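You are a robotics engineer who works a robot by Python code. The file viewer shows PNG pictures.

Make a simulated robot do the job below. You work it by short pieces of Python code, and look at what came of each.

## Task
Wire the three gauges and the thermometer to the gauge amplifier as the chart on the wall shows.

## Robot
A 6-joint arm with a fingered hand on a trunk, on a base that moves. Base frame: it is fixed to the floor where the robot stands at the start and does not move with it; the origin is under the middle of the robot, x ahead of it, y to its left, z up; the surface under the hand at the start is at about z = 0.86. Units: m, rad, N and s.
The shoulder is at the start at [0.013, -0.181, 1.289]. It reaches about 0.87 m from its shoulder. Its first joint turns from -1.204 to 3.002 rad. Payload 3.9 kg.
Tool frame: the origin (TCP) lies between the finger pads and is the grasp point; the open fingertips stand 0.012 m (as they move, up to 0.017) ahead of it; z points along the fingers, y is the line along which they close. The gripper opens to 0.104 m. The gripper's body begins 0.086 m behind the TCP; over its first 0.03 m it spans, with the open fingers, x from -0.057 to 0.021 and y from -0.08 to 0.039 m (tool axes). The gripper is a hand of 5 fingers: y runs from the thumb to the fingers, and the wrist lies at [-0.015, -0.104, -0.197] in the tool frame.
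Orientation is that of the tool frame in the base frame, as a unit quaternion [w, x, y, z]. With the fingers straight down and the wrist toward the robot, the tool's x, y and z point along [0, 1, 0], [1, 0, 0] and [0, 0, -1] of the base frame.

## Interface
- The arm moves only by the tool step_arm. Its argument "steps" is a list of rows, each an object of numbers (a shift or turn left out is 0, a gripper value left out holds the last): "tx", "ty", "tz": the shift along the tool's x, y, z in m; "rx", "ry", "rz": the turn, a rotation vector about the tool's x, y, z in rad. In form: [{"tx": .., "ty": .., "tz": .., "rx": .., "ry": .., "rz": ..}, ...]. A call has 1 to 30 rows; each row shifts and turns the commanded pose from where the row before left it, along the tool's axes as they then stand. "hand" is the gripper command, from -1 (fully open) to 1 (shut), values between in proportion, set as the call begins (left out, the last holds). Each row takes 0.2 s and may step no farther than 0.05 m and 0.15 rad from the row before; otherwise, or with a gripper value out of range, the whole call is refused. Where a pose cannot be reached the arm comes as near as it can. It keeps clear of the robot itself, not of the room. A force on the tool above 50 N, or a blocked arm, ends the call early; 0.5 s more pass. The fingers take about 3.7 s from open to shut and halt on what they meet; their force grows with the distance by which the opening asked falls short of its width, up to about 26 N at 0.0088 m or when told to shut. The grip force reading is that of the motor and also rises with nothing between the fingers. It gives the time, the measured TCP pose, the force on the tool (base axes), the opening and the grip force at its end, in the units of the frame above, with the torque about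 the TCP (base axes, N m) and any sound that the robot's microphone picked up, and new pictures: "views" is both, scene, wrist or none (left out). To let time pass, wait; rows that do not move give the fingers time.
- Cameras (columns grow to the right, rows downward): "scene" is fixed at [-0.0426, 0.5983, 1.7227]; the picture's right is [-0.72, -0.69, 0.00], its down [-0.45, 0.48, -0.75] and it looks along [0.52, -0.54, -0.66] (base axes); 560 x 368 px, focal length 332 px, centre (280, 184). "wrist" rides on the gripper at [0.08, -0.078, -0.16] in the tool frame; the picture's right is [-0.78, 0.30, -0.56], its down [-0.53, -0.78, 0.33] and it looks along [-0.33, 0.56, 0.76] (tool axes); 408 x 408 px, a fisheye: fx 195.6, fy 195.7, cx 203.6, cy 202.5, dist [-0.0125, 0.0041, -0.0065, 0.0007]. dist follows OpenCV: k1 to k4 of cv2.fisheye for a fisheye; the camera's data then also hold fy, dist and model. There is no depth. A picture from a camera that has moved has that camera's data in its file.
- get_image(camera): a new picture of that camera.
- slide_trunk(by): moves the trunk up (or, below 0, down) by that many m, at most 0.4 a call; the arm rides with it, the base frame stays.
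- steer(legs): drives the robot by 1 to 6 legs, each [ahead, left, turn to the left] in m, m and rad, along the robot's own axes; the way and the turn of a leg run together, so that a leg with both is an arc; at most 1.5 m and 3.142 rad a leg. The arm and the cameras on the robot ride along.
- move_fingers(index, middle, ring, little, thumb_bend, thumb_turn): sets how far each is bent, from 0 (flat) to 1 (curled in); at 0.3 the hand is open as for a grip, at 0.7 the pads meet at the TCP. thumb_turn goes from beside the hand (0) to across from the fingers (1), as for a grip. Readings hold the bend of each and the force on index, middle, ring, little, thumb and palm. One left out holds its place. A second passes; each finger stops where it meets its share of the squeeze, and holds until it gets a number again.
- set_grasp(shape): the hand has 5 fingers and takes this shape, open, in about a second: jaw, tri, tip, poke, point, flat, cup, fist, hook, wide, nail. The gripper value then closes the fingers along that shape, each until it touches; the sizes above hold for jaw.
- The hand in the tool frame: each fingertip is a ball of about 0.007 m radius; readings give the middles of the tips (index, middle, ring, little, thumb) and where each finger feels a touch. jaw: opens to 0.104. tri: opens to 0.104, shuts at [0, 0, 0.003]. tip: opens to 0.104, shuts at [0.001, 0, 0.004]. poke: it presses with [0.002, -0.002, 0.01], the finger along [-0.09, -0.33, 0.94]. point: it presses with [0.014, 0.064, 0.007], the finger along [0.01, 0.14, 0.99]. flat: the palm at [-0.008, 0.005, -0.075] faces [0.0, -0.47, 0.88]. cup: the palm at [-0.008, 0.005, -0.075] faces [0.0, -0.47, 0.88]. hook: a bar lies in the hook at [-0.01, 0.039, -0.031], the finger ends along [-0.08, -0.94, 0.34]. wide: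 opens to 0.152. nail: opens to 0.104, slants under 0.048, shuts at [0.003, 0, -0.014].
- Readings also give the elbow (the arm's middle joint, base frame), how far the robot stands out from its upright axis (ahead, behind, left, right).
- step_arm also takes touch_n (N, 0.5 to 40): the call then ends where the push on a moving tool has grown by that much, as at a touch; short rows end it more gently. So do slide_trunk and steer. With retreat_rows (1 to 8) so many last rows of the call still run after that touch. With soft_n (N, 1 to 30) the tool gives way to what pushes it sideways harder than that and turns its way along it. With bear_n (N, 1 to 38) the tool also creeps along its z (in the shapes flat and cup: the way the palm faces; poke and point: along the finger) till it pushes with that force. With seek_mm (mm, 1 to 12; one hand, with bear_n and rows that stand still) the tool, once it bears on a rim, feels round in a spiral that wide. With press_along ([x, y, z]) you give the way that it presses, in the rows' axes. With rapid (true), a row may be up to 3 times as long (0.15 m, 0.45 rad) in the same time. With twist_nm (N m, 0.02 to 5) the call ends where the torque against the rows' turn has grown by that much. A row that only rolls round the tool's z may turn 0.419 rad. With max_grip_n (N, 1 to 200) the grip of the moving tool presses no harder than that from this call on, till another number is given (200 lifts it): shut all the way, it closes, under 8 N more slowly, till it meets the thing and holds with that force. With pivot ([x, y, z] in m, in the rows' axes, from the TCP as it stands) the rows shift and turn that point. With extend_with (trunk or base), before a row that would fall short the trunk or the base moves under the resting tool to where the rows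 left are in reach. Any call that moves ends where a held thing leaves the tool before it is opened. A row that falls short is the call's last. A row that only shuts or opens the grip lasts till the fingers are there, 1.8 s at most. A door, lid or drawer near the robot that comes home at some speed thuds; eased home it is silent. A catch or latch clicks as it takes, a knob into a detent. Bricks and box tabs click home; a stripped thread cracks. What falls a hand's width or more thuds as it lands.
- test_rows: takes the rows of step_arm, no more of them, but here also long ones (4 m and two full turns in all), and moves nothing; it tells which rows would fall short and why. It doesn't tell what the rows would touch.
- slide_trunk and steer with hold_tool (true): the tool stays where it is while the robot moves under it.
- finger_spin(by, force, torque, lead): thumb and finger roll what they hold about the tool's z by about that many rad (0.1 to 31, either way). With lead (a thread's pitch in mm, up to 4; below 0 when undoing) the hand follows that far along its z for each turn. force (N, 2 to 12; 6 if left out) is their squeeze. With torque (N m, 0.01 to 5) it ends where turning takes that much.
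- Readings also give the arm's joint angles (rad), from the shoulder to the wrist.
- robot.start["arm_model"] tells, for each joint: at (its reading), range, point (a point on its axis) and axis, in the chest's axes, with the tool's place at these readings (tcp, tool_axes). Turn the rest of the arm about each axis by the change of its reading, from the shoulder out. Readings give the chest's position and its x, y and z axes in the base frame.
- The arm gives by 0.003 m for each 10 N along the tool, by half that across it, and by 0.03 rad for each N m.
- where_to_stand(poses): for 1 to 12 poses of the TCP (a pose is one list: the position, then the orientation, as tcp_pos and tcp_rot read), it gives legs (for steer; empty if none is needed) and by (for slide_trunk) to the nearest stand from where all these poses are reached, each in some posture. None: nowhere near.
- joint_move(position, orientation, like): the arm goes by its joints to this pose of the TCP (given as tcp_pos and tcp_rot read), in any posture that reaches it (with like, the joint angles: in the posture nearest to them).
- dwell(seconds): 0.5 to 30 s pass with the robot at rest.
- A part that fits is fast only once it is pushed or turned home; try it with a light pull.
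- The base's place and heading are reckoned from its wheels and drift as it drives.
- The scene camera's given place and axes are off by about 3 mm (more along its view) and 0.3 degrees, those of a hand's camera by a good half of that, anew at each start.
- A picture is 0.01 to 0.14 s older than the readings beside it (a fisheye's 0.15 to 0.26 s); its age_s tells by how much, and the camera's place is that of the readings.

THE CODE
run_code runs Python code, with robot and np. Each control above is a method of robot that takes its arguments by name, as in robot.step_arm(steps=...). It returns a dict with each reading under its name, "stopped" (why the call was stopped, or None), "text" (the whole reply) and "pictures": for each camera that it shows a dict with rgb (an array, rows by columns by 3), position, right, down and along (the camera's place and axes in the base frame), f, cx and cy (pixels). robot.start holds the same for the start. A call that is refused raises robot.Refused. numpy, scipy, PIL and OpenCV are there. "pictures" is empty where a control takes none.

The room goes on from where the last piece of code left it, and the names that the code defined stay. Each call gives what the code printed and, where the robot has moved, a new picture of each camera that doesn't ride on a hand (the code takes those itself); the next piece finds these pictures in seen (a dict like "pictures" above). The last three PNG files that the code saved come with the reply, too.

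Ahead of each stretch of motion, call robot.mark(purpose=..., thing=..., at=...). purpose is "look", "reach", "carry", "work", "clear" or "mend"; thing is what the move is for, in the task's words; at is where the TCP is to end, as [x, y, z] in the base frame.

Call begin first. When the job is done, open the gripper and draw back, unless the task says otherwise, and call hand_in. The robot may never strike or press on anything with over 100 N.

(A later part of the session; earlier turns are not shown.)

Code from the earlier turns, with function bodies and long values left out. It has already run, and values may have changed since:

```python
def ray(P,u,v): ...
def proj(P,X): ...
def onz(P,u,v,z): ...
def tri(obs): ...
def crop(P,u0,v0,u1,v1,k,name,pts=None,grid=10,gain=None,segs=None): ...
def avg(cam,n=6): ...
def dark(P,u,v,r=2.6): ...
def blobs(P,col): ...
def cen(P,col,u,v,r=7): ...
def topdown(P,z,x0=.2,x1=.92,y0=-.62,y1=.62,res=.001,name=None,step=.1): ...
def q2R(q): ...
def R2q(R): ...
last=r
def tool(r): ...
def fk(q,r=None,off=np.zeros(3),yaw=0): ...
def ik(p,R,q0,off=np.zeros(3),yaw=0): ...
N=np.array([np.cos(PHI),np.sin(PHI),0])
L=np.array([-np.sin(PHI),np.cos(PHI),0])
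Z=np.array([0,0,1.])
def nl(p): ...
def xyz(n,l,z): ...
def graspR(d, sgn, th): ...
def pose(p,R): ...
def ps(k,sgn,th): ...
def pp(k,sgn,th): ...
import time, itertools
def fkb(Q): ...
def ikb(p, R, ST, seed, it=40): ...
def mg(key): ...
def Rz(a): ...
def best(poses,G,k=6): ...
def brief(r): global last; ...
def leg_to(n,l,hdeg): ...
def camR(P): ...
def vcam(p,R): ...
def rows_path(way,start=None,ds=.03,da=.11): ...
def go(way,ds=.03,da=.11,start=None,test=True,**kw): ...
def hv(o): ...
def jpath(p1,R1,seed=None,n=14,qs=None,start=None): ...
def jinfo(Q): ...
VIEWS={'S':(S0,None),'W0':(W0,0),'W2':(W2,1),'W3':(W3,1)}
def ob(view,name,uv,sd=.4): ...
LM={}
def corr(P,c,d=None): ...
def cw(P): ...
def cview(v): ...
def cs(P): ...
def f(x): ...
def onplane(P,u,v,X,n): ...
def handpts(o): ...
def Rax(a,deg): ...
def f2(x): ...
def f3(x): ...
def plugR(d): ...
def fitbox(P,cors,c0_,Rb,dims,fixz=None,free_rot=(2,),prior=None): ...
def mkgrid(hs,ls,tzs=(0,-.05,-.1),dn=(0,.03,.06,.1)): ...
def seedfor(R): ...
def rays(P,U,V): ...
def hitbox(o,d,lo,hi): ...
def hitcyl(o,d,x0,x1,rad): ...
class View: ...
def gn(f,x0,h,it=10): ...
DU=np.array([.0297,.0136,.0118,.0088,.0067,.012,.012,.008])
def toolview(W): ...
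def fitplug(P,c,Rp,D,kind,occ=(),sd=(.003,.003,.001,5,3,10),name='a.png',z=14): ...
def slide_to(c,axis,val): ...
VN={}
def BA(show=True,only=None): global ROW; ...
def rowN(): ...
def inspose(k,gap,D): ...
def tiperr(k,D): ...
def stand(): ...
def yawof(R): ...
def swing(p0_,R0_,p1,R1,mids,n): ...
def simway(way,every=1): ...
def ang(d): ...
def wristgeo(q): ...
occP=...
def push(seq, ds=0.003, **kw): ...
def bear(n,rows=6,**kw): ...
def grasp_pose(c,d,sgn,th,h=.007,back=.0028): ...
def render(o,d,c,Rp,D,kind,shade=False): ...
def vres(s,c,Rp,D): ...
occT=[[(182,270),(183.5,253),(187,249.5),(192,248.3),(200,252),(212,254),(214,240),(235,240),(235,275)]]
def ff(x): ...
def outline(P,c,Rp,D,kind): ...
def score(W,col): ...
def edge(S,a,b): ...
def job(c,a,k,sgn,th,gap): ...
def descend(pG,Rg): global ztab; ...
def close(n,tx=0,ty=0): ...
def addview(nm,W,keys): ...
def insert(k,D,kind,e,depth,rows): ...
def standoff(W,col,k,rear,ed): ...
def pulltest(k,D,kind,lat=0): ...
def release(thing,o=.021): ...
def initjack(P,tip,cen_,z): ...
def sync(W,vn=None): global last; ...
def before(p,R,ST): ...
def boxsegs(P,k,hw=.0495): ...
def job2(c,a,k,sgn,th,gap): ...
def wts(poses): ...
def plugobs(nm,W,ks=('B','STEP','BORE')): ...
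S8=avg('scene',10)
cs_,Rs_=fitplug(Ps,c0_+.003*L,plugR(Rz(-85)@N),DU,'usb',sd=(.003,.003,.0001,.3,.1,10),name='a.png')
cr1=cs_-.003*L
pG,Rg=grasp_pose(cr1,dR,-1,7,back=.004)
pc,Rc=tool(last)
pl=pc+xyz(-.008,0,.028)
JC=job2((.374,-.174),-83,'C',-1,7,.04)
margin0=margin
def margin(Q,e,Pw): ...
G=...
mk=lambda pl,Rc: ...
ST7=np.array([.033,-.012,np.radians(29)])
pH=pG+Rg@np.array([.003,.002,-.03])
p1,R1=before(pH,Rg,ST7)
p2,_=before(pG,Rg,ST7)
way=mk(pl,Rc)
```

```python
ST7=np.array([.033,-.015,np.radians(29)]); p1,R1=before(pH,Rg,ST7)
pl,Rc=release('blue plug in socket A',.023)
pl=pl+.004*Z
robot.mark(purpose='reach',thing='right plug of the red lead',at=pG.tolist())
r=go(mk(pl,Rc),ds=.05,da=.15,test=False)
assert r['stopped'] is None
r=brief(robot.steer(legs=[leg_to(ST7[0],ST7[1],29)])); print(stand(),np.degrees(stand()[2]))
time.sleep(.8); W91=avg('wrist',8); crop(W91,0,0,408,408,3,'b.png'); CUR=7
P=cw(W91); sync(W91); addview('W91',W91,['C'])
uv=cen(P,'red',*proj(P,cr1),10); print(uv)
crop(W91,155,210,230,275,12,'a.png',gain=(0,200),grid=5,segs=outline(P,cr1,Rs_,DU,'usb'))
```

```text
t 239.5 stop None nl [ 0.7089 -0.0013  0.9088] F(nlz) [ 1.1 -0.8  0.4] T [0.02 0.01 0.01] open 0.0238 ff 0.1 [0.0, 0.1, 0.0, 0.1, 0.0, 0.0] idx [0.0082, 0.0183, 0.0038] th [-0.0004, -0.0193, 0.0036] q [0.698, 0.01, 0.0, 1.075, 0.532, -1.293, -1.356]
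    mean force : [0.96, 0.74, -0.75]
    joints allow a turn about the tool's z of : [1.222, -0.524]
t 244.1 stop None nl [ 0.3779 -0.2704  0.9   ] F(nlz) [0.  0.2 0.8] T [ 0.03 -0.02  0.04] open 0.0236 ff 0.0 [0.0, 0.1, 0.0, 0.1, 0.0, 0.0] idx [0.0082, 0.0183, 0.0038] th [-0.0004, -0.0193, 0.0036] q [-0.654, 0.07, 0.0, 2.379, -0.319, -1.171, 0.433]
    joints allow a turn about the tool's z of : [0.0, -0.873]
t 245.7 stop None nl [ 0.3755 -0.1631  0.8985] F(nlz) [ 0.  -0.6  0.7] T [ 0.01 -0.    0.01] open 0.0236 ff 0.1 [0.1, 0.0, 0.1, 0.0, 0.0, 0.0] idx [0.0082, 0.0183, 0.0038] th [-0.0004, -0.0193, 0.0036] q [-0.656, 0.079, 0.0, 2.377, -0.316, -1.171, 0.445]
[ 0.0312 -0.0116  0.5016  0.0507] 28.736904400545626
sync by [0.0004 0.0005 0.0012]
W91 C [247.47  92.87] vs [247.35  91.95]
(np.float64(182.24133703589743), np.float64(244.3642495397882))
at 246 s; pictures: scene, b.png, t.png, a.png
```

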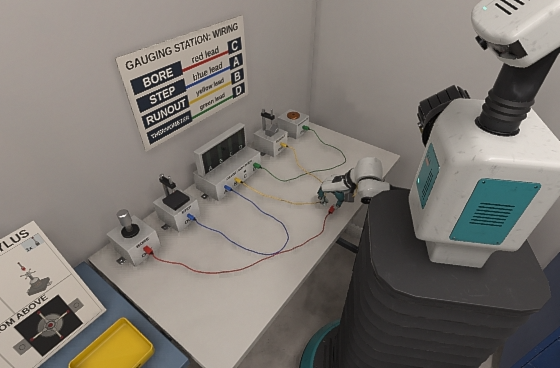

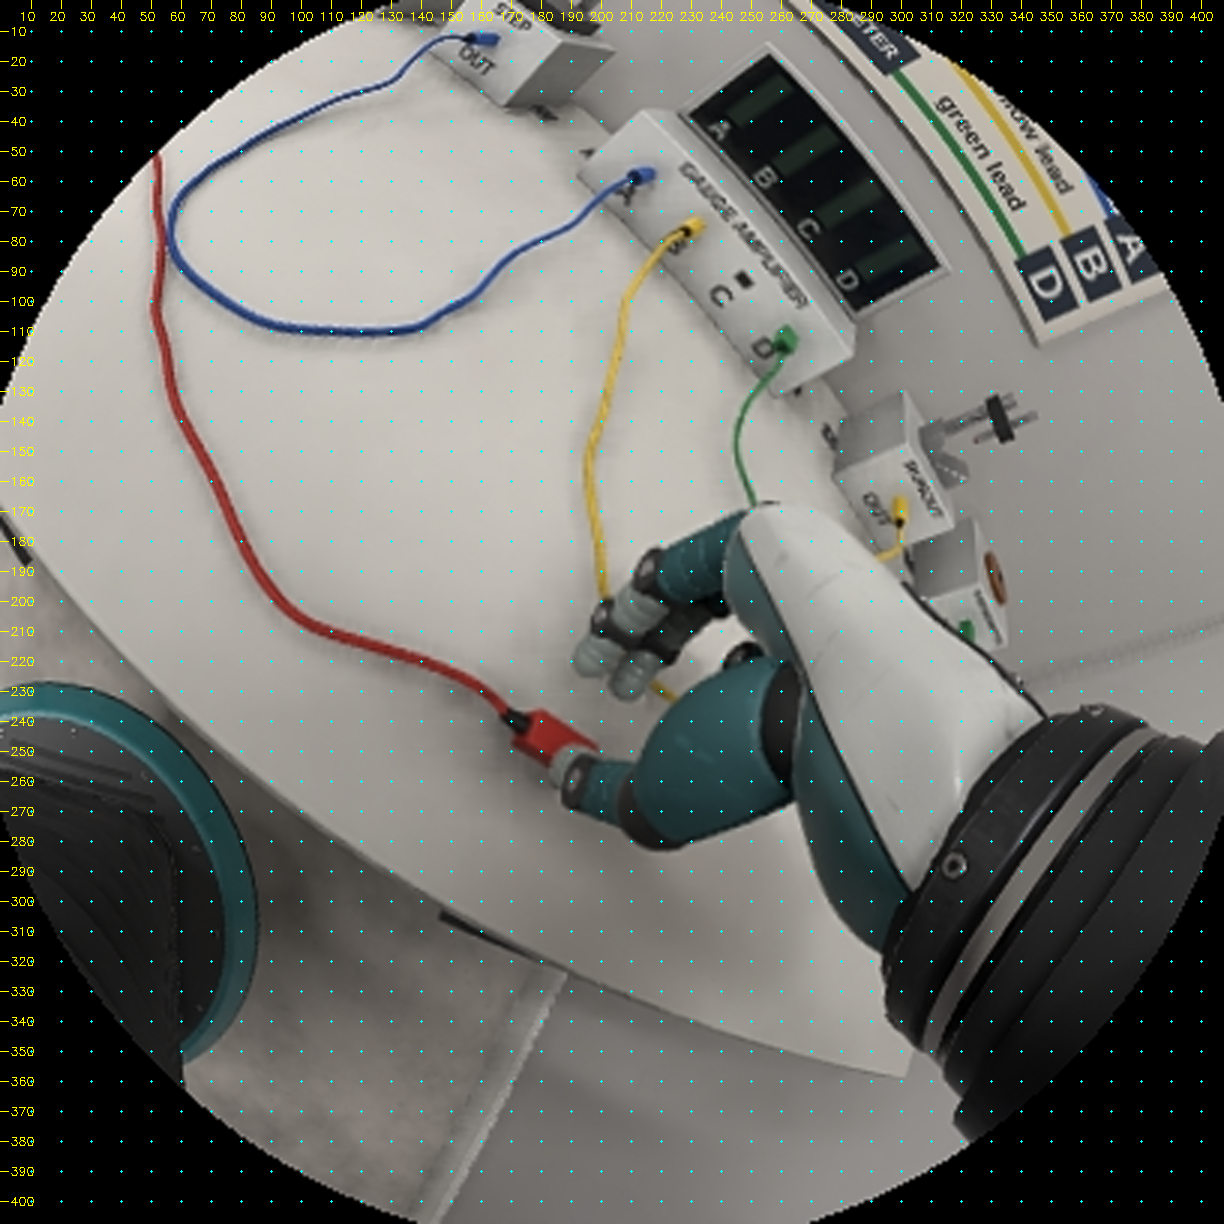

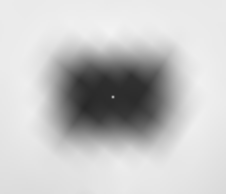

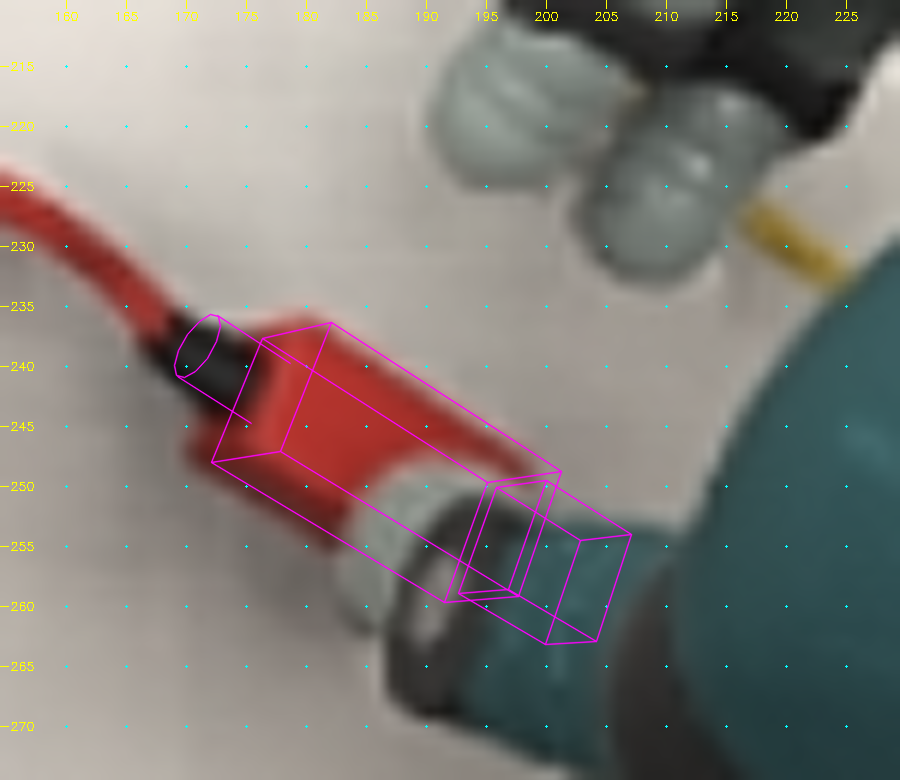

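```python
cr4,Rr4=fitplug(P,cr1+.0025*L,Rs_,DU,'usb',occT,sd=(.003,.003,.0001,.3,.1,10),name='b.png'); print(nl(cr4),ang(Rr4[:,0]))
ob('S','RR2',proj(cs(S8),cs_),.3); ob('W91','RR2',proj(P,cr4),.3); plugobs('W91',W91,('A','STEP','RUN'))
dR=Rr4[:,0]*[1,1,0]; dR/=np.linalg.norm(dR)
pG,Rg=grasp_pose(cr4,dR,-1,7,back=.0048)
t=robot.test_rows(steps=rows_path([(pG+.013*Z,Rg,.005),(pG-.004*Z,Rg,.003)],None,.03,.11)); print(t['text']); assert 'every row' in t['text']
r=descend(pG,Rg)
time.sleep(.5); W92=avg('wrist',6); P=cw(W92); sync(W92)
cr5,Rr5=fitplug(P,cr4,Rr4,DU,'usb',occT,sd=(.003,.003,.0001,.3,.1,10),name='a.png'); p,R=tool(last)
print('in tool',R.T@(cr5-p),R.T@Rr5[:,0],nl(cr5),ang(Rr5[:,0]))
```

```text
dx mm [-0.7 -1.2 -0. ] roll,pitch,yaw [-0.1 -0.   1. ] sd [0.1 0.1 0.1 0.3 0.1 0.3] rms 0.68
[ 0.3729 -0.1711  0.8665] -82.11395829289134
dx mm [-2.4 -2.3 -0. ] roll,pitch,yaw [-0.   0.   0.1] sd [0.5 0.1 0.1 0.3 0.3 0.3] rms 0.73
A [-0.0024 -0.0023 -0.    ]
dx mm [-3.1 -4.2 -0. ] roll,pitch,yaw [-0.  -0.1  0.1] sd [0.4 0.3 0.1 0.3 0.3 0.3] rms 0.98
STEP [-0.0031 -0.0042 -0.    ]
dx mm [-4.4  0.8 -0.1] roll,pitch,yaw [ 0.  -0.2 -0.5] sd [0.4 0.2 0.1 0.3 0.3 0.3] rms 0.64
RUN [-0.0044  0.0008 -0.0001]
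every row is in reach
fingertips at the last pose, as now bent (base frame): [[0.407, -0.112, 0.862], [0.411, -0.128, 0.864], [0.388, -0.143, 0.924], [0.388, -0.153, 0.933], [0.372, -0.129, 0.864]]
t 248.2 stop stopped in row 10: the force on the tool changed by as much as was asked; the commanded pose now lies on the row's line, as far along as the tool got nl [ 0.3751 -0.1654  0.8736] F(nlz) [0.7 0.  0.7] T [0.03 0.01 0.02] open 0.0237 ff 0.1 [0.6, 0.1, 0.1, 0.0, 0.0, 0.0] idx [0.009, 0.0191, 0.0034] th [-0.0004, -0.0193, 0.0036] q [-0.675, 0.08, 0.0, 2.302, -0.325, -1.089, 0.464]
    touch : [[0.0128, 0.019, 0.0117], None, None, None, None]
    joints allow a turn about the tool's z of : [0.0, -2.443]
    stopped in row 10 : the force on the tool changed by as much as was asked; the commanded pose now lies on the row's line, as far along as the tool got
[array([ 0.3929, -0.1544,  0.8691]), array([ 0.394 , -0.1721,  0.8703]), array([ 0.3561, -0.1688,  0.8701])]
sync by [-0.0001 -0.0007  0.0016]
dx mm [ 0.5  1.6 -0. ] roll,pitch,yaw [-0.1 -0.1 -1.1] sd [0.1 0.1 0.1 0.3 0.1 0.2] rms 0.48
in tool [-0.004  -0.0012  0.0093] [-0.993  -0.0189  0.117 ] [ 0.3745 -0.1714  0.8664] -83.18685888398782
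at 248 s; pictures: scene, b.png, a.png
```

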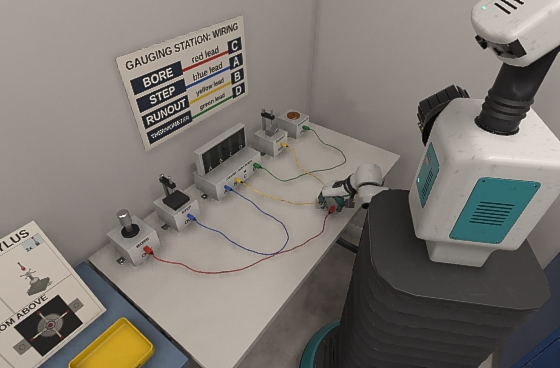

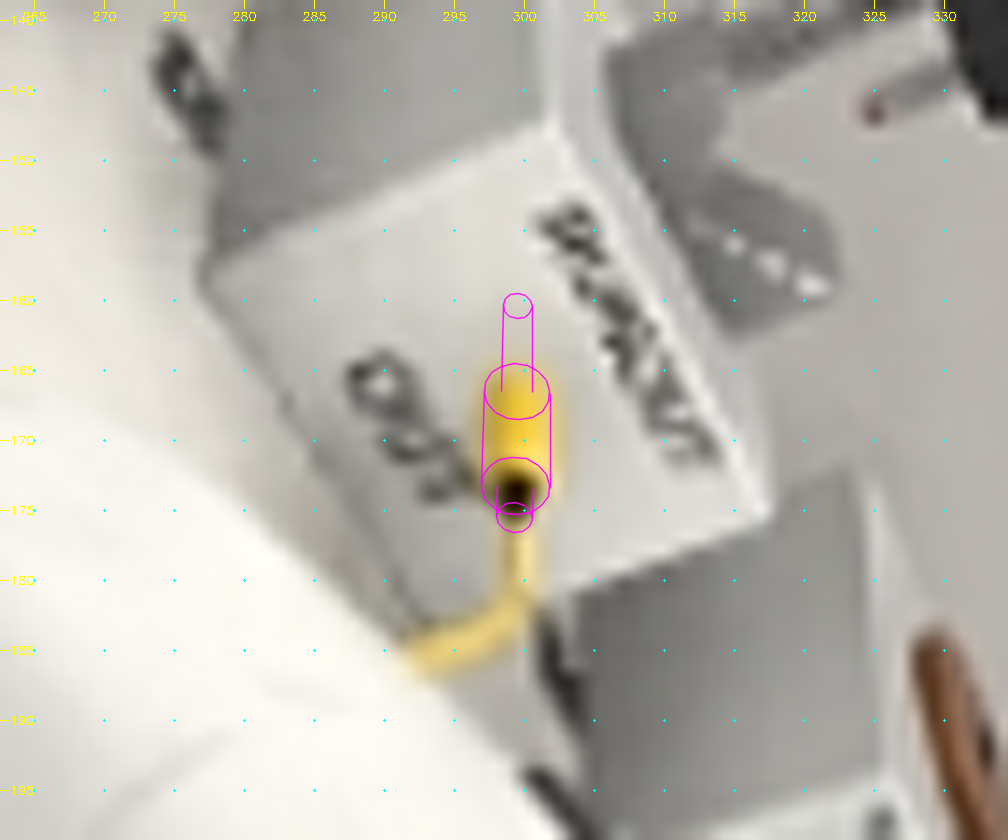

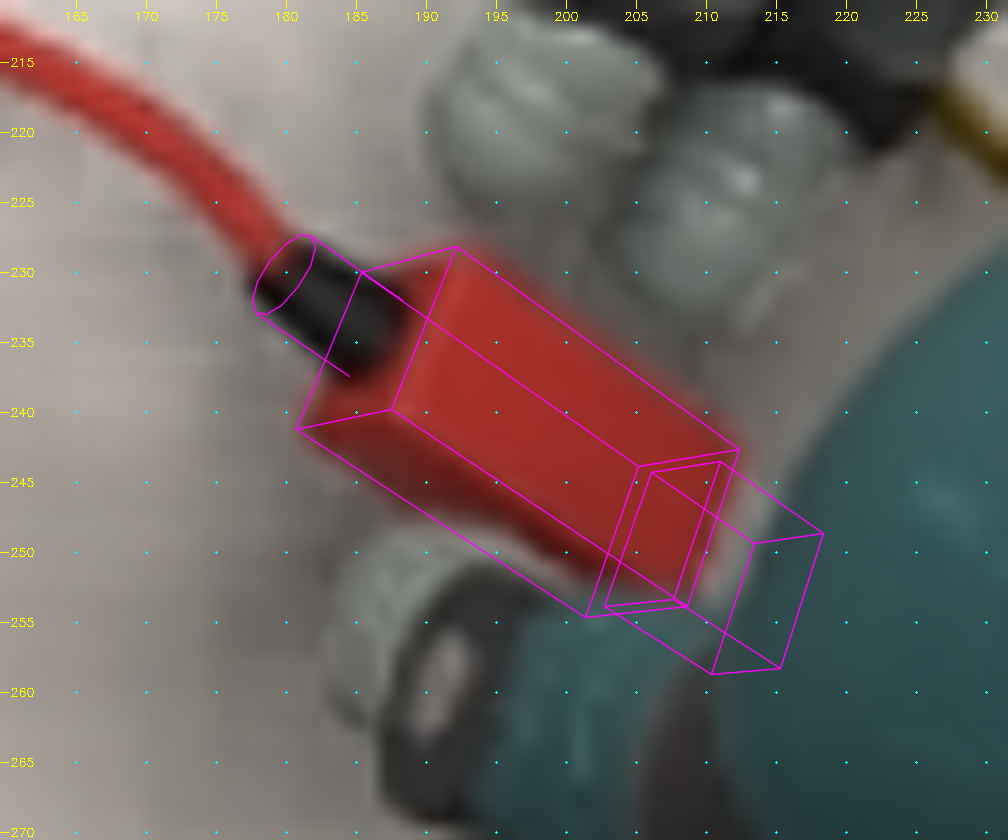

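```python
dR=Rr5[:,0]*[1,1,0]; dR/=np.linalg.norm(dR); Rn=graspR(dR,-1,5.3)
piv=np.array([.009,0,.012]); pn=p+R@piv-Rn@piv+R@np.array([0,-.001,.0008])
r=go([(pn,Rn)],test=False)
r=brief(robot.step_arm(steps=[{'tz':.0007},{},{},{}],hand=1,max_grip_n=12))
if r['finger forces'][4]<8: r=brief(robot.step_arm(steps=[{}]*2))
print(r['fingertips']); fz=r['force'][2]; praw=np.array(r['tcp_pos'])
time.sleep(.5); W93=avg('wrist',8); P=cw(W93); sync(W93); p,R=tool(last)
cr6,Rr6=fitplug(P,cr5,Rr5,DU,'usb',occP,sd=(.003,.003,.0001,.3,.1,10),name='a.png')
print('in tool',R.T@(cr6-p),R.T@Rr6[:,0],nl(cr6),ang(Rr6[:,0]))
```

```text
t 248.8 stop None nl [ 0.3722 -0.167   0.8725] F(nlz) [0.6 0.1 1.1] T [ 0.02 -0.   -0.01] open 0.0238 ff 0.1 [1.6, 0.0, 0.0, 0.0, 0.1, 0.0] idx [0.009, 0.0191, 0.0034] th [-0.0004, -0.0193, 0.0036] q [-0.693, 0.096, 0.0, 2.304, -0.316, -1.066, 0.511]
    touch : [[0.0129, 0.0183, 0.012], None, None, None, None]
    joints allow a turn about the tool's z of : [0.175, -2.443]
t 250.5 stop None nl [ 0.3724 -0.1674  0.8714] F(nlz) [-0.   1.6  1.6] T [ 0.01 -0.06  0.02] open 0.012 ff 12.2 [7.2, 5.5, 0.0, 0.1, 10.8, 0.0] idx [0.008, 0.0124, 0.0038] th [-0.0001, -0.0126, 0.0031] q [-0.693, 0.101, 0.0, 2.304, -0.314, -1.066, 0.515]
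    mean force : [0.18, 0.68, 2.44]
    touch : [[0.0098, 0.0081, 0.007], [-0.0095, 0.0068, 0.0034], None, None, [0.0003, -0.0082, 0.0024]]
    joints allow a turn about the tool's z of : [0.175, -2.443]
[[0.008, 0.0124, 0.0038], [-0.009, 0.0119, 0.0032], [-0.0248, -0.0071, -0.0628], [-0.0363, -0.0073, -0.069], [-0.0001, -0.0126, 0.0031]]
sync by [-0.0005  0.0004  0.0027]
dx mm [-0.  -2.6 -0. ] roll,pitch,yaw [-0.2 -0.  -2.7] sd [0.1 0.1 0.1 0.3 0.1 0.3] rms 0.48
in tool [-0.0038 -0.0006  0.008 ] [-0.9948 -0.0474  0.0902] [ 0.3719 -0.1716  0.8664] -85.88103335286027
at 251 s; pictures: scene, a.png
```

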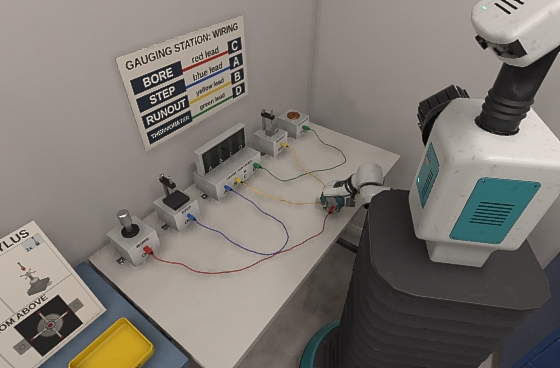

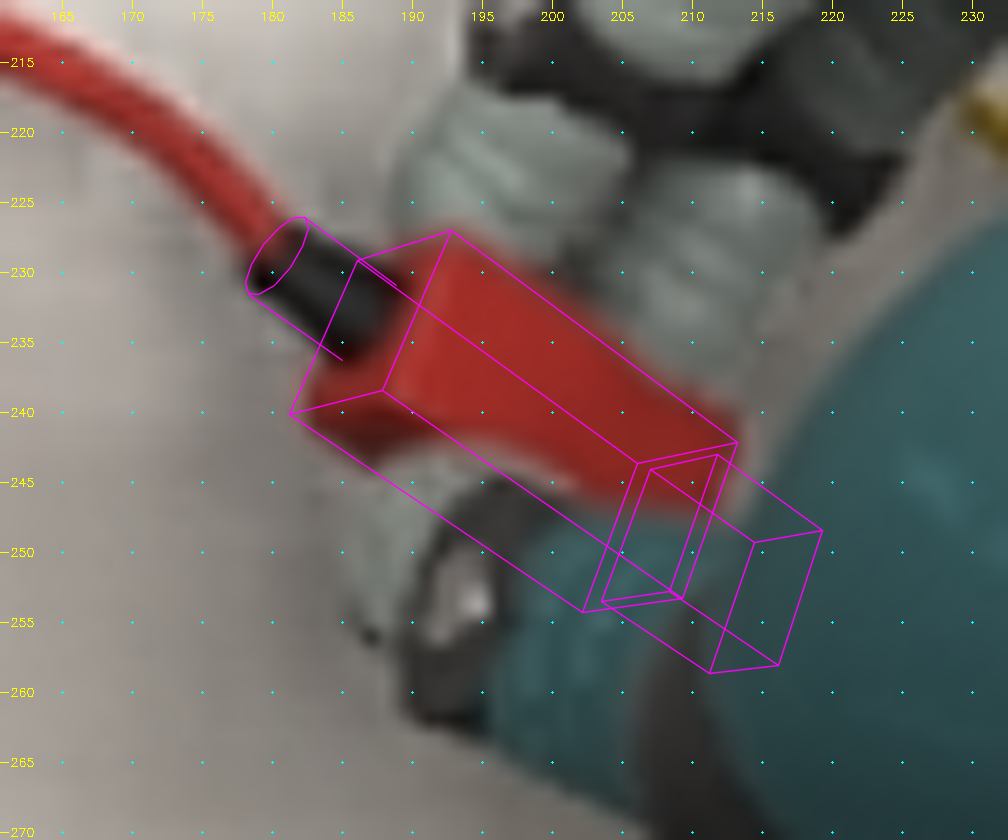

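```python
cP=np.array([-.0032,-.0005,.0066]); RP=R.T@plugR(Rz(-1.5)@(-R[:,0]*[1,1,0]/np.linalg.norm(R[:2,0])))
BA(only=['B','C','D'])
last['tcp_pos']=(praw-.001*Z).tolist()
pI,RI=inspose('C',.017,DU)
pc,Rc=tool(last); pl=pc+xyz(.003,0,.02)
mk=lambda:[(pl,Rc,.007)]+swing(pl,Rc,pI,RI,[pl+xyz(.05,.01,.07),pI+xyz(-.16,.02,.14),pI+xyz(-.06,0,.012)],16)
way=mk(); simway(way+[(pI+rowN()*.045,RI)]); t=go(way+[(pI+rowN()*.045,RI)],ds=.05,da=.15,test='only')
Pt=toolview(W93); print([(k,proj(Pt,RI.T@(LM[k]-.015*N-pI)).round(0)) for k in ('STEP','A','B','C','D','RUN')])
```

```text
W0 {'thBL': (-0.8, 1.5)}
W7 {'RUN': (-0.0, -0.6), 'D': (-0.0, 0.9)}
W10 {'runBL': (-1.3, 1.7)}
W12 {'thTR': (0.1, -1.3)}
W16 {'thTL': (1.9, -1.3)}
W28 {'runBR': (-2.0, -2.0)}
W33 {'stpTR': (-0.6, 1.6)}
W76 {'C': (-0.5, 0.3)}
W78 {'BORE': (-1.0, -0.0)}
mount [ 0.0014  0.001  -0.0016 -0.0008  0.0031 -0.0004] [0.0004 0.0004 0.0005 0.0011 0.0009 0.0009] row 0.48 [0.7295 0.9063] table z 0.8637
B [ 0.7301 -0.0573  0.9064] [1.4 0.9 0.6]
C [ 0.7305 -0.1122  0.9065] [1.3 0.9 0.6]
D [ 0.7308 -0.1672  0.9065] [1.3 1.  0.6]
0 [ 0.375 -0.167  0.89 ] [-0.7   0.18  0.    2.36 -0.28 -1.12  0.56] [0.] sv [-0.07] elb [-0.01 -0.31  1.07] wr [ 0.27 -0.18  1.09] cam [ 0.29 -0.08  1.04]
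1 [ 0.389 -0.164  0.908] [-0.68  0.3   0.    2.4  -0.17 -1.16  0.54] [0.] sv [-0.058] elb [ 0.02 -0.33  1.08] wr [ 0.29 -0.18  1.11] cam [ 0.29 -0.09  1.06]
2 [ 0.405 -0.158  0.926] [-0.66  0.44  0.    2.44 -0.07 -1.19  0.55] [0.] sv [-0.046] elb [ 0.05 -0.36  1.09] wr [ 0.3  -0.19  1.12] cam [ 0.3  -0.09  1.08]
3 [ 0.422 -0.152  0.942] [-0.64  0.6   0.    2.45  0.04 -1.19  0.59] [0.] sv [-0.035] elb [ 0.09 -0.4   1.1 ] wr [ 0.32 -0.19  1.14] cam [ 0.31 -0.09  1.09]
4 [ 0.44  -0.145  0.956] [-0.63  0.79  0.    2.45  0.15 -1.14  0.65] [0.] sv [-0.025] elb [ 0.14 -0.42  1.13] wr [ 0.35 -0.19  1.15] cam [ 0.33 -0.1   1.11]
5 [ 0.46  -0.137  0.967] [-0.61  0.97  0.    2.43  0.26 -1.06  0.7 ] [0.] sv [-0.016] elb [ 0.19 -0.44  1.17] wr [ 0.37 -0.19  1.16] cam [ 0.34 -0.1   1.12]
6 [ 0.481 -0.131  0.975] [-0.57  1.08  0.    2.38  0.38 -0.98  0.66] [0.] sv [-0.012] elb [ 0.22 -0.45  1.19] wr [ 0.4  -0.19  1.17] cam [ 0.36 -0.1   1.12]
7 [ 0.502 -0.125  0.978] [-0.46  1.06  0.    2.33  0.53 -0.98  0.46] [0.] sv [-0.021] elb [ 0.23 -0.44  1.18] wr [ 0.42 -0.2   1.18] cam [ 0.38 -0.11  1.13]
8 [ 0.524 -0.119  0.979] [-0.33  1.    0.    2.26  0.69 -1.02  0.23] [0.] sv [-0.035] elb [ 0.23 -0.42  1.16] wr [ 0.45 -0.2   1.18] cam [ 0.4  -0.12  1.13]
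9 [ 0.546 -0.116  0.976] [-0.2   0.93  0.    2.17  0.81 -1.08  0.01] [0.] sv [-0.05] elb [ 0.24 -0.4   1.14] wr [ 0.48 -0.2   1.17] cam [ 0.42 -0.12  1.13]
10 [ 0.568 -0.113  0.969] [-0.09  0.86  0.    2.06  0.92 -1.14 -0.21] [0.] sv [-0.065] elb [ 0.26 -0.38  1.12] wr [ 0.51 -0.2   1.17] cam [ 0.45 -0.13  1.12]
11 [ 0.59  -0.111  0.96 ] [ 0.02  0.8   0.    1.94  1.   -1.2  -0.41] [0.] sv [-0.079] elb [ 0.27 -0.36  1.11] wr [ 0.54 -0.21  1.16] cam [ 0.47 -0.14  1.11]
12 [ 0.61  -0.11   0.949] [ 0.13  0.74  0.    1.8   1.06 -1.26 -0.61] [0.] sv [-0.091] elb [ 0.29 -0.33  1.1 ] wr [ 0.57 -0.21  1.15] cam [ 0.49 -0.15  1.1 ]
13 [ 0.63  -0.11   0.938] [ 0.23  0.69  0.    1.65  1.09 -1.32 -0.8 ] [0.] sv [-0.098] elb [ 0.3  -0.31  1.1 ] wr [ 0.6  -0.21  1.14] cam [ 0.52 -0.16  1.09]
14 [ 0.649 -0.111  0.927] [ 0.34  0.64  0.    1.49  1.11 -1.38 -0.98] [0.] sv [-0.097] elb [ 0.32 -0.28  1.1 ] wr [ 0.63 -0.21  1.12] cam [ 0.54 -0.17  1.08]
15 [ 0.667 -0.112  0.918] [ 0.46  0.6   0.    1.31  1.11 -1.45 -1.17] [0.] sv [-0.087] elb [ 0.34 -0.26  1.11] wr [ 0.66 -0.22  1.12] cam [ 0.57 -0.18  1.07]
16 [ 0.683 -0.112  0.913] [ 0.58  0.57  0.    1.11  1.09 -1.5  -1.35] [0.] sv [-0.072] elb [ 0.37 -0.23  1.12] wr [ 0.68 -0.22  1.11] cam [ 0.59 -0.19  1.06]
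17 [ 0.728 -0.112  0.913] [ 0.96  0.5   0.    0.51  0.94 -1.43 -1.63] [0.] sv [-0.016] elb [ 0.43 -0.18  1.19] wr [ 0.73 -0.22  1.11] cam [ 0.64 -0.19  1.06]
20 rows; every row is in reach
fingertips at the last pose, as now bent (base frame): [[0.727, -0.018, 0.909], [0.743, -0.016, 0.912], [0.756, -0.033, 0.979], [0.766, -0.032, 0.986], [0.738, -0.042, 0.911]]
[('STEP', array([253., 124.])), ('A', array([238., 183.])), ('B', array([229., 214.])), ('C', array([217., 253.])), ('D', array([201., 300.])), ('RUN', array([146., 435.]))]
at 251 s; pictures: scene
```

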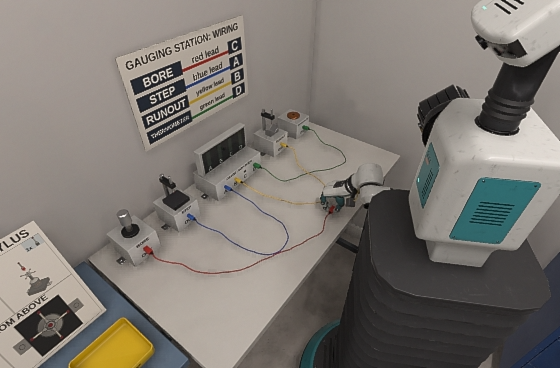

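```python
mk=lambda:[(pl,Rc,.007)]+swing(pl,Rc,pI,RI,[pl+xyz(.055,.015,.06),pI+xyz(-.14,.06,.125),pI+xyz(-.055,0,.012)],16)
way=mk(); simway(way,2); t=go(way,ds=.05,da=.15,test='only'); assert 'every row' in t['text']
robot.mark(purpose='carry',thing='red plug to socket C of the gauge amplifier',at=pI.tolist())
r=go(way,ds=.05,da=.15,test=False); print(r['fingertips'])
e=tiperr('C',DU)
time.sleep(.8); W94=avg('wrist',12); sync(W94); e=tiperr('C',DU); P=cw(W94); F=plugR(rowN())
crop(W94,0,0,408,408,3,'a.png',pts=proj(P,[LM[k] for k in ('ampBR','ampTR','runBL','STEP','BORE','borBR','stpBL')]))
Pt=toolview(W94); crop(W94,165,210,240,275,12,'b.png',gain=(0,200),grid=5,segs=outline(Pt,cP,RP,DU,'usb'))
crop(W94,165,275,245,360,12,'c.png',gain=(0,200),grid=5,segs=outline(P,LM['D']-rowN()*.015,F,DU,'usb'),pts=proj(P,[LM[k] for k in ('ampBR','ampTR')]))
```

```text
0 [ 0.375 -0.167  0.89 ] [-0.7   0.18  0.    2.36 -0.28 -1.12  0.56] [0.] sv [-0.07] elb [-0.01 -0.31  1.07] wr [ 0.27 -0.18  1.09] cam [ 0.29 -0.08  1.04]
2 [ 0.408 -0.154  0.921] [-0.63  0.39  0.    2.42 -0.07 -1.2   0.5 ] [0.] sv [-0.051] elb [ 0.05 -0.35  1.08] wr [ 0.31 -0.18  1.12] cam [ 0.3  -0.09  1.07]
4 [ 0.447 -0.134  0.948] [-0.51  0.6   0.    2.42  0.16 -1.23  0.46] [0.] sv [-0.04] elb [ 0.12 -0.38  1.09] wr [ 0.35 -0.18  1.15] cam [ 0.33 -0.09  1.1 ]
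6 [ 0.49  -0.116  0.966] [-0.36  0.74  0.    2.35  0.41 -1.2   0.33] [0.] sv [-0.042] elb [ 0.18 -0.39  1.1 ] wr [ 0.41 -0.18  1.16] cam [ 0.37 -0.09  1.12]
8 [ 0.534 -0.103  0.971] [-0.18  0.77  0.    2.21  0.65 -1.2   0.06] [0.] sv [-0.057] elb [ 0.22 -0.37  1.1 ] wr [ 0.46 -0.18  1.17] cam [ 0.41 -0.1   1.12]
10 [ 0.577 -0.099  0.963] [-0.01  0.74  0.    2.01  0.86 -1.22 -0.27] [0.] sv [-0.077] elb [ 0.26 -0.35  1.09] wr [ 0.52 -0.19  1.16] cam [ 0.46 -0.12  1.11]
12 [ 0.617 -0.102  0.946] [ 0.17  0.69  0.    1.77  1.02 -1.29 -0.63] [0.] sv [-0.097] elb [ 0.29 -0.31  1.09] wr [ 0.58 -0.2   1.14] cam [ 0.5  -0.14  1.1 ]
14 [ 0.653 -0.108  0.926] [ 0.36  0.63  0.    1.47  1.1  -1.39 -0.99] [0.] sv [-0.097] elb [ 0.33 -0.28  1.1 ] wr [ 0.63 -0.21  1.12] cam [ 0.55 -0.17  1.08]
16 [ 0.683 -0.112  0.913] [ 0.58  0.57  0.    1.11  1.09 -1.5  -1.35] [0.] sv [-0.072] elb [ 0.37 -0.23  1.12] wr [ 0.68 -0.22  1.11] cam [ 0.59 -0.19  1.06]
19 rows; every row is in reach
fingertips at the last pose, as now bent (base frame): [[0.682, -0.024, 0.909], [0.698, -0.021, 0.912], [0.711, -0.038, 0.979], [0.721, -0.037, 0.986], [0.693, -0.047, 0.911]]
t 255.5 stop None nl [ 0.6825 -0.114   0.9134] F(nlz) [-0.8 -0.4  0.3] T [-0.02  0.03 -0.03] open 0.0114 ff 11.8 [5.5, 5.3, 0.1, 0.0, 10.7, 0.0] idx [0.008, 0.0124, 0.0038] th [-0.0001, -0.0126, 0.0031] q [0.555, 0.562, 0.0, 1.159, 1.077, -1.508, -1.311]
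    touch : [[0.0079, 0.0072, 0.0043], [-0.0087, 0.007, 0.0027], None, None, [0.0006, -0.0078, 0.0036]]
    joints allow a turn about the tool's z of : [3.665, -0.524]
[[0.008, 0.0124, 0.0038], [-0.0082, 0.0116, 0.0045], [-0.0247, -0.0045, -0.0661], [-0.0373, -0.0058, -0.0702], [-0.0001, -0.0126, 0.0031]]
tip in socket frame mm [-17.3  -1.9   0.6] angles [-0.5  0.  -0.2]
sync by [0.001  0.0002 0.0026]
tip in socket frame mm [-16.3  -1.6   3.3] angles [-0.4  0.1 -0.1]
at 256 s; pictures: scene, a.png, b.png, c.png
```

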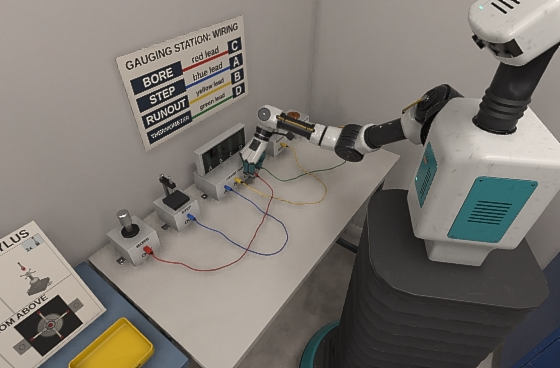

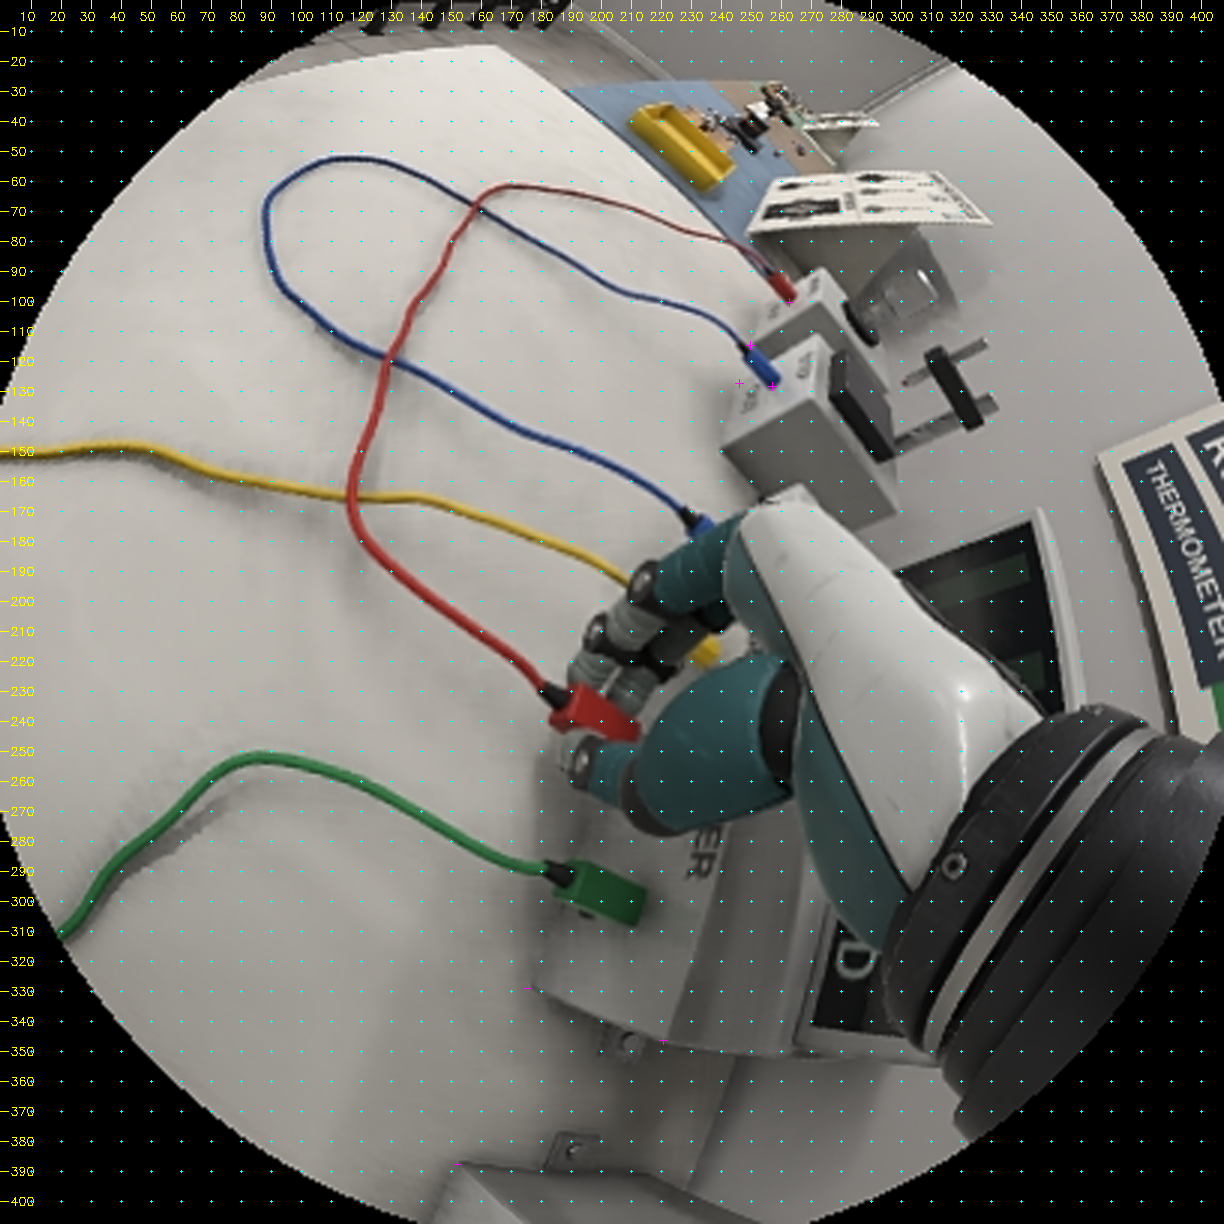

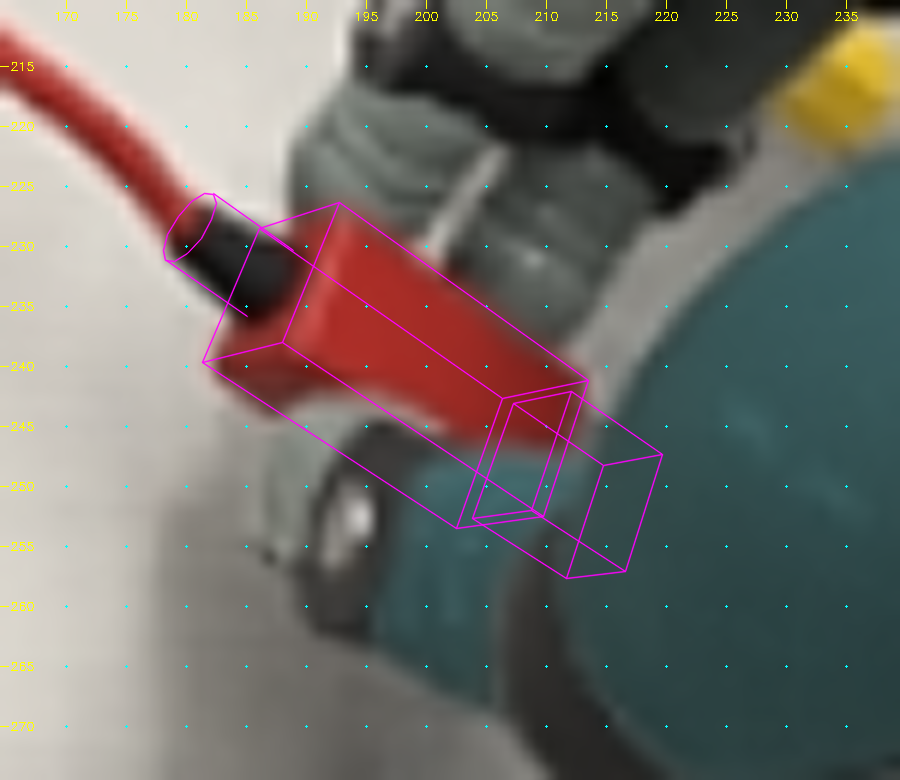

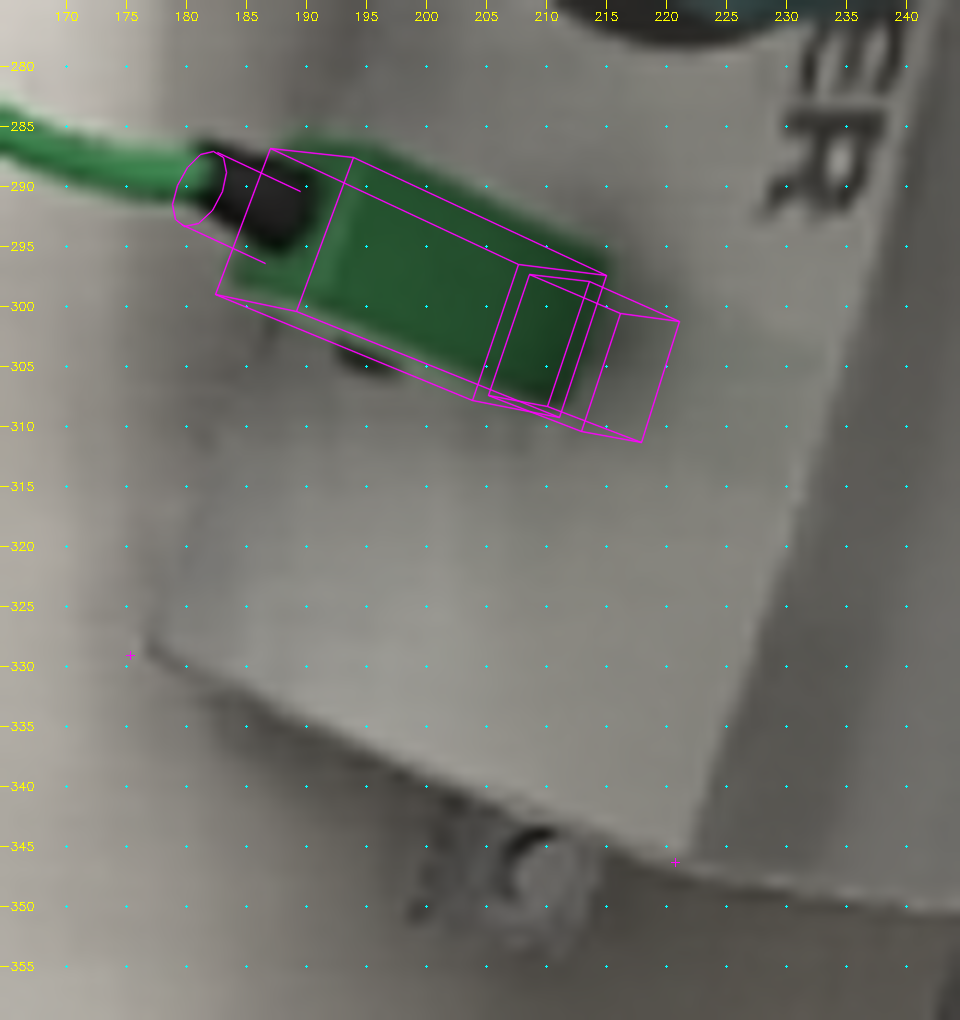

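```python
VIEWS['W94']=(W94,CUR); plugobs('W94',W94,('STEP','BORE','D')); ob('W94','ampBR',(177,328.5),.7); ob('W94','ampTR',(222,346),.7)
BA(only=['C'],show=True); sync(W94,VN['W94']); e=tiperr('C',DU)
robot.mark(purpose='work',thing='red plug into socket C of the gauge amplifier',at=inspose('C',-.012,DU)[0].tolist())
pI,RI=inspose('C',.006,DU)
r=go([(pI+.0005*Z,RI,.006)],test=False); e=tiperr('C',DU)
time.sleep(.7); W95=avg('wrist',10); VIEWS['W95']=(W95,CUR); sync(W95); e=tiperr('C',DU); plugobs('W95',W95,('STEP','BORE','D'))
BA(only=['C'],show=False); sync(W95,VN['W95']); e=tiperr('C',DU)
```

```text
dx mm [1.2 6.8 0.1] roll,pitch,yaw [-0.  -0.1  0. ] sd [0.1 0.3 0.1 0.3 0.2 0.3] rms 0.8
STEP [0.0012 0.0068 0.0001]
dx mm [ 1.5 12.4  0. ] roll,pitch,yaw [ 0.  -0.2 -0. ] sd [0.2 0.5 0.1 0.3 0.3 0.3] rms 0.77
BORE [0.0015 0.0124 0.    ]
dx mm [0.6 1.4 0. ] roll,pitch,yaw [-0.1 -0.1 -0.1] sd [0.1 0.1 0.1 0.3 0.3 0.2] rms 0.36
D [0.0006 0.0014 0.    ]
W0 {'thBL': (-0.8, 1.5)}
W7 {'RUN': (-0.0, -0.5), 'D': (-0.1, 0.9)}
W10 {'runBL': (-1.3, 1.7)}
W12 {'thTR': (0.1, -1.3)}
W16 {'thTL': (1.9, -1.3)}
W28 {'runBR': (-2.0, -2.0)}
W33 {'stpTR': (-0.6, 1.6)}
W76 {'C': (-0.6, 0.3), 'STEP': (0.9, -0.6)}
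W78 {'BORE': (-0.9, -0.0)}
mount [ 0.0014  0.001  -0.0017 -0.0007  0.0027 -0.0006] [0.0004 0.0003 0.0005 0.001  0.0008 0.0009] row 0.64 [0.7294 0.9063] table z 0.8637
C [ 0.7306 -0.1115  0.9065] [0.7 0.6 0.6]
sync by [-0.0001 -0.0003 -0.0005]
tip in socket frame mm [-16.6  -2.7   2.8] angles [-0.4  0.1 -0.3]
t 256.5 stop None nl [ 0.6944 -0.1103  0.9123] F(nlz) [-0.2 -0.8  0.5] T [ 0.01  0.01 -0.02] open 0.0114 ff 12.0 [5.4, 5.3, 0.1, 0.1, 10.8, 0.0] idx [0.008, 0.0124, 0.0038] th [-0.0001, -0.0126, 0.0031] q [0.618, 0.545, 0.0, 1.056, 1.063, -1.504, -1.372]
    touch : [[0.0075, 0.0076, 0.0038], [-0.0085, 0.0081, 0.0034], None, None, [0.0004, -0.0076, 0.0026]]
    joints allow a turn about the tool's z of : [3.491, -0.349]
tip in socket frame mm [-5.6  1.3 -0.5] angles [0.3 0.1 0.1]
sync by [ 0.0009 -0.0003  0.0013]
tip in socket frame mm [-4.7  1.   0.8] angles [0.2 0.  0.2]
dx mm [1.8 2.1 0.1] roll,pitch,yaw [ 0.  -0.1  0. ] sd [0.1 0.2 0.1 0.3 0.2 0.3] rms 0.78
STEP [0.0018 0.0021 0.0001]
dx mm [2.  4.8 0. ] roll,pitch,yaw [ 0.1  0.  -0. ] sd [0.2 0.5 0.1 0.3 0.3 0.3] rms 0.73
BORE [0.002  0.0048 0.    ]
dx mm [1.  0.2 0. ] roll,pitch,yaw [-0.1 -0.1 -0.1] sd [0.1 0.1 0.1 0.3 0.2 0.2] rms 0.37
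D [0.001  0.0002 0.    ]
sync by [-0.0002 -0.0001 -0.0003]
tip in socket frame mm [-5.3  0.9  0.5] angles [0.2 0.  0.3]
at 256 s; pictures: scene, b.png
```

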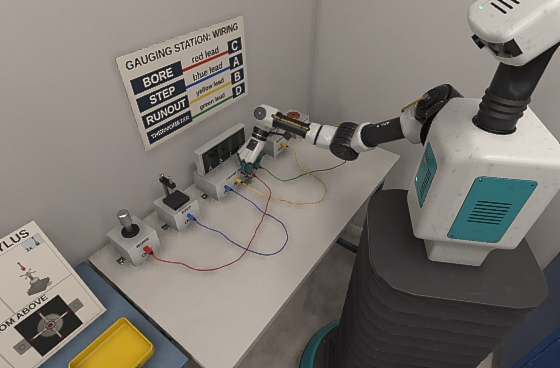

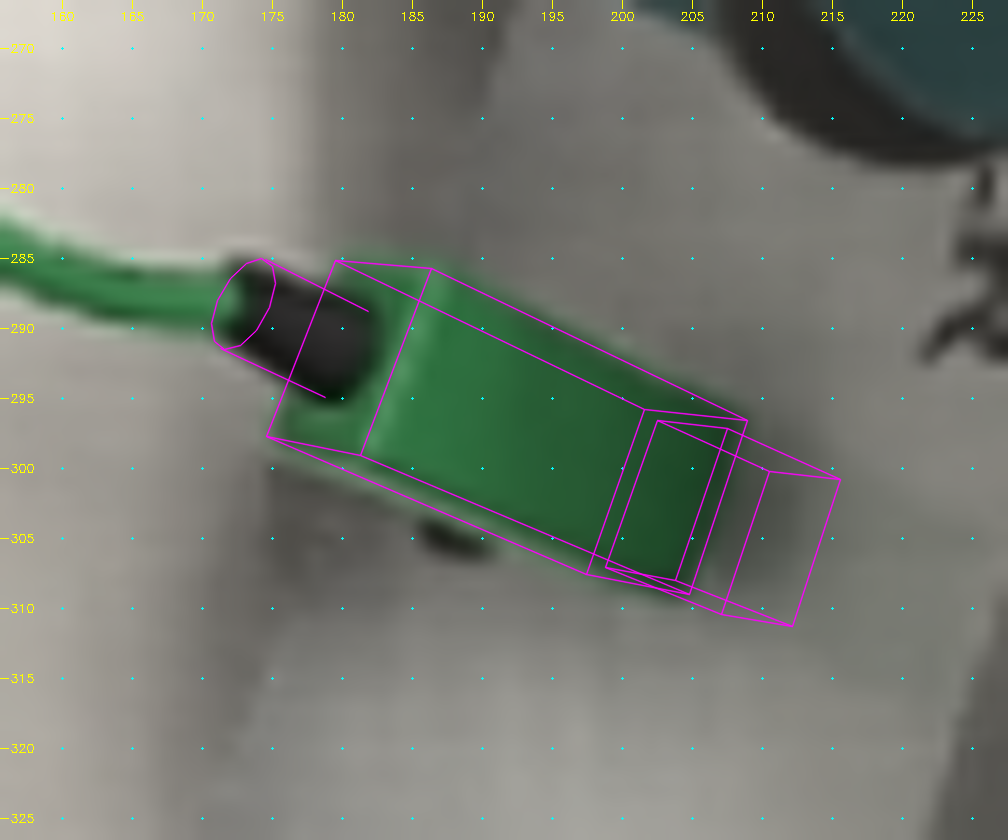

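```python
r=push([(.003,-.0009,-.0003),(.0135,-.0009,-.0003)],ds=.003,touch_n=5); e=tiperr('C',DU); print(r['fingertips'])
time.sleep(.5); W96=avg('wrist',8); P=cw(W96); sync(W96); e=tiperr('C',DU)
cD,_=fitplug(P,LM['D']-rowN()*.015,F,DU,'usb',(),sd=(.003,.003,.0001,.3,.1,.3),name='b.png'); print('D',F.T@(cD-LM['D']))
c_,R_=fitplug(toolview(W96),cP,RP,DU,'usb',occP,sd=(.003,.003,.0001,.3,.1,10),name='a.png'); p,R=tool(last); print(c_,F.T@(p+R@c_-cD))
```

```text
t 258.1 stop None nl [ 0.7055 -0.1117  0.9108] F(nlz) [-4.8 -0.3  0.7] T [-0.01 -0.02  0.01] open 0.0117 ff 11.8 [5.8, 5.6, 0.0, 0.1, 11.4, 0.1] idx [0.008, 0.0124, 0.0038] th [-0.0001, -0.0126, 0.0031] q [0.698, 0.527, 0.0, 0.93, 1.03, -1.499, -1.431]
    touch : [[0.0077, 0.0068, 0.0041], [-0.0093, 0.0072, 0.0035], None, None, [0.0004, -0.0082, 0.0028]]
    joints allow a turn about the tool's z of : [3.491, -0.175]
tip in socket frame mm [ 5.1 -0.3 -2.1] angles [0.3 0.2 0.1]
[[0.008, 0.0124, 0.0038], [-0.0082, 0.0116, 0.0045], [-0.0247, -0.0045, -0.0661], [-0.0373, -0.0058, -0.0702], [-0.0001, -0.0126, 0.0031]]
sync by [0.0007 0.001  0.0023]
tip in socket frame mm [5.8 0.8 0.4] angles [0.3 0.1 0.3]
dx mm [ 0.3  0.5 -0. ] roll,pitch,yaw [-0.   0.  -0.1] sd [0.1 0.1 0.1 0.3 0.1 0.2] rms 0.41
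D [-0.0147  0.0004 -0.    ]
dx mm [-0.3 -0.4 -0. ] roll,pitch,yaw [-0.9  0.  -1.2] sd [0.1 0.1 0.1 0.3 0.1 0.2] rms 0.66
[-0.0029 -0.0009  0.0066] [-0.0067  0.0547  0.0003]
at 258 s; pictures: scene, b.png, a.png
```

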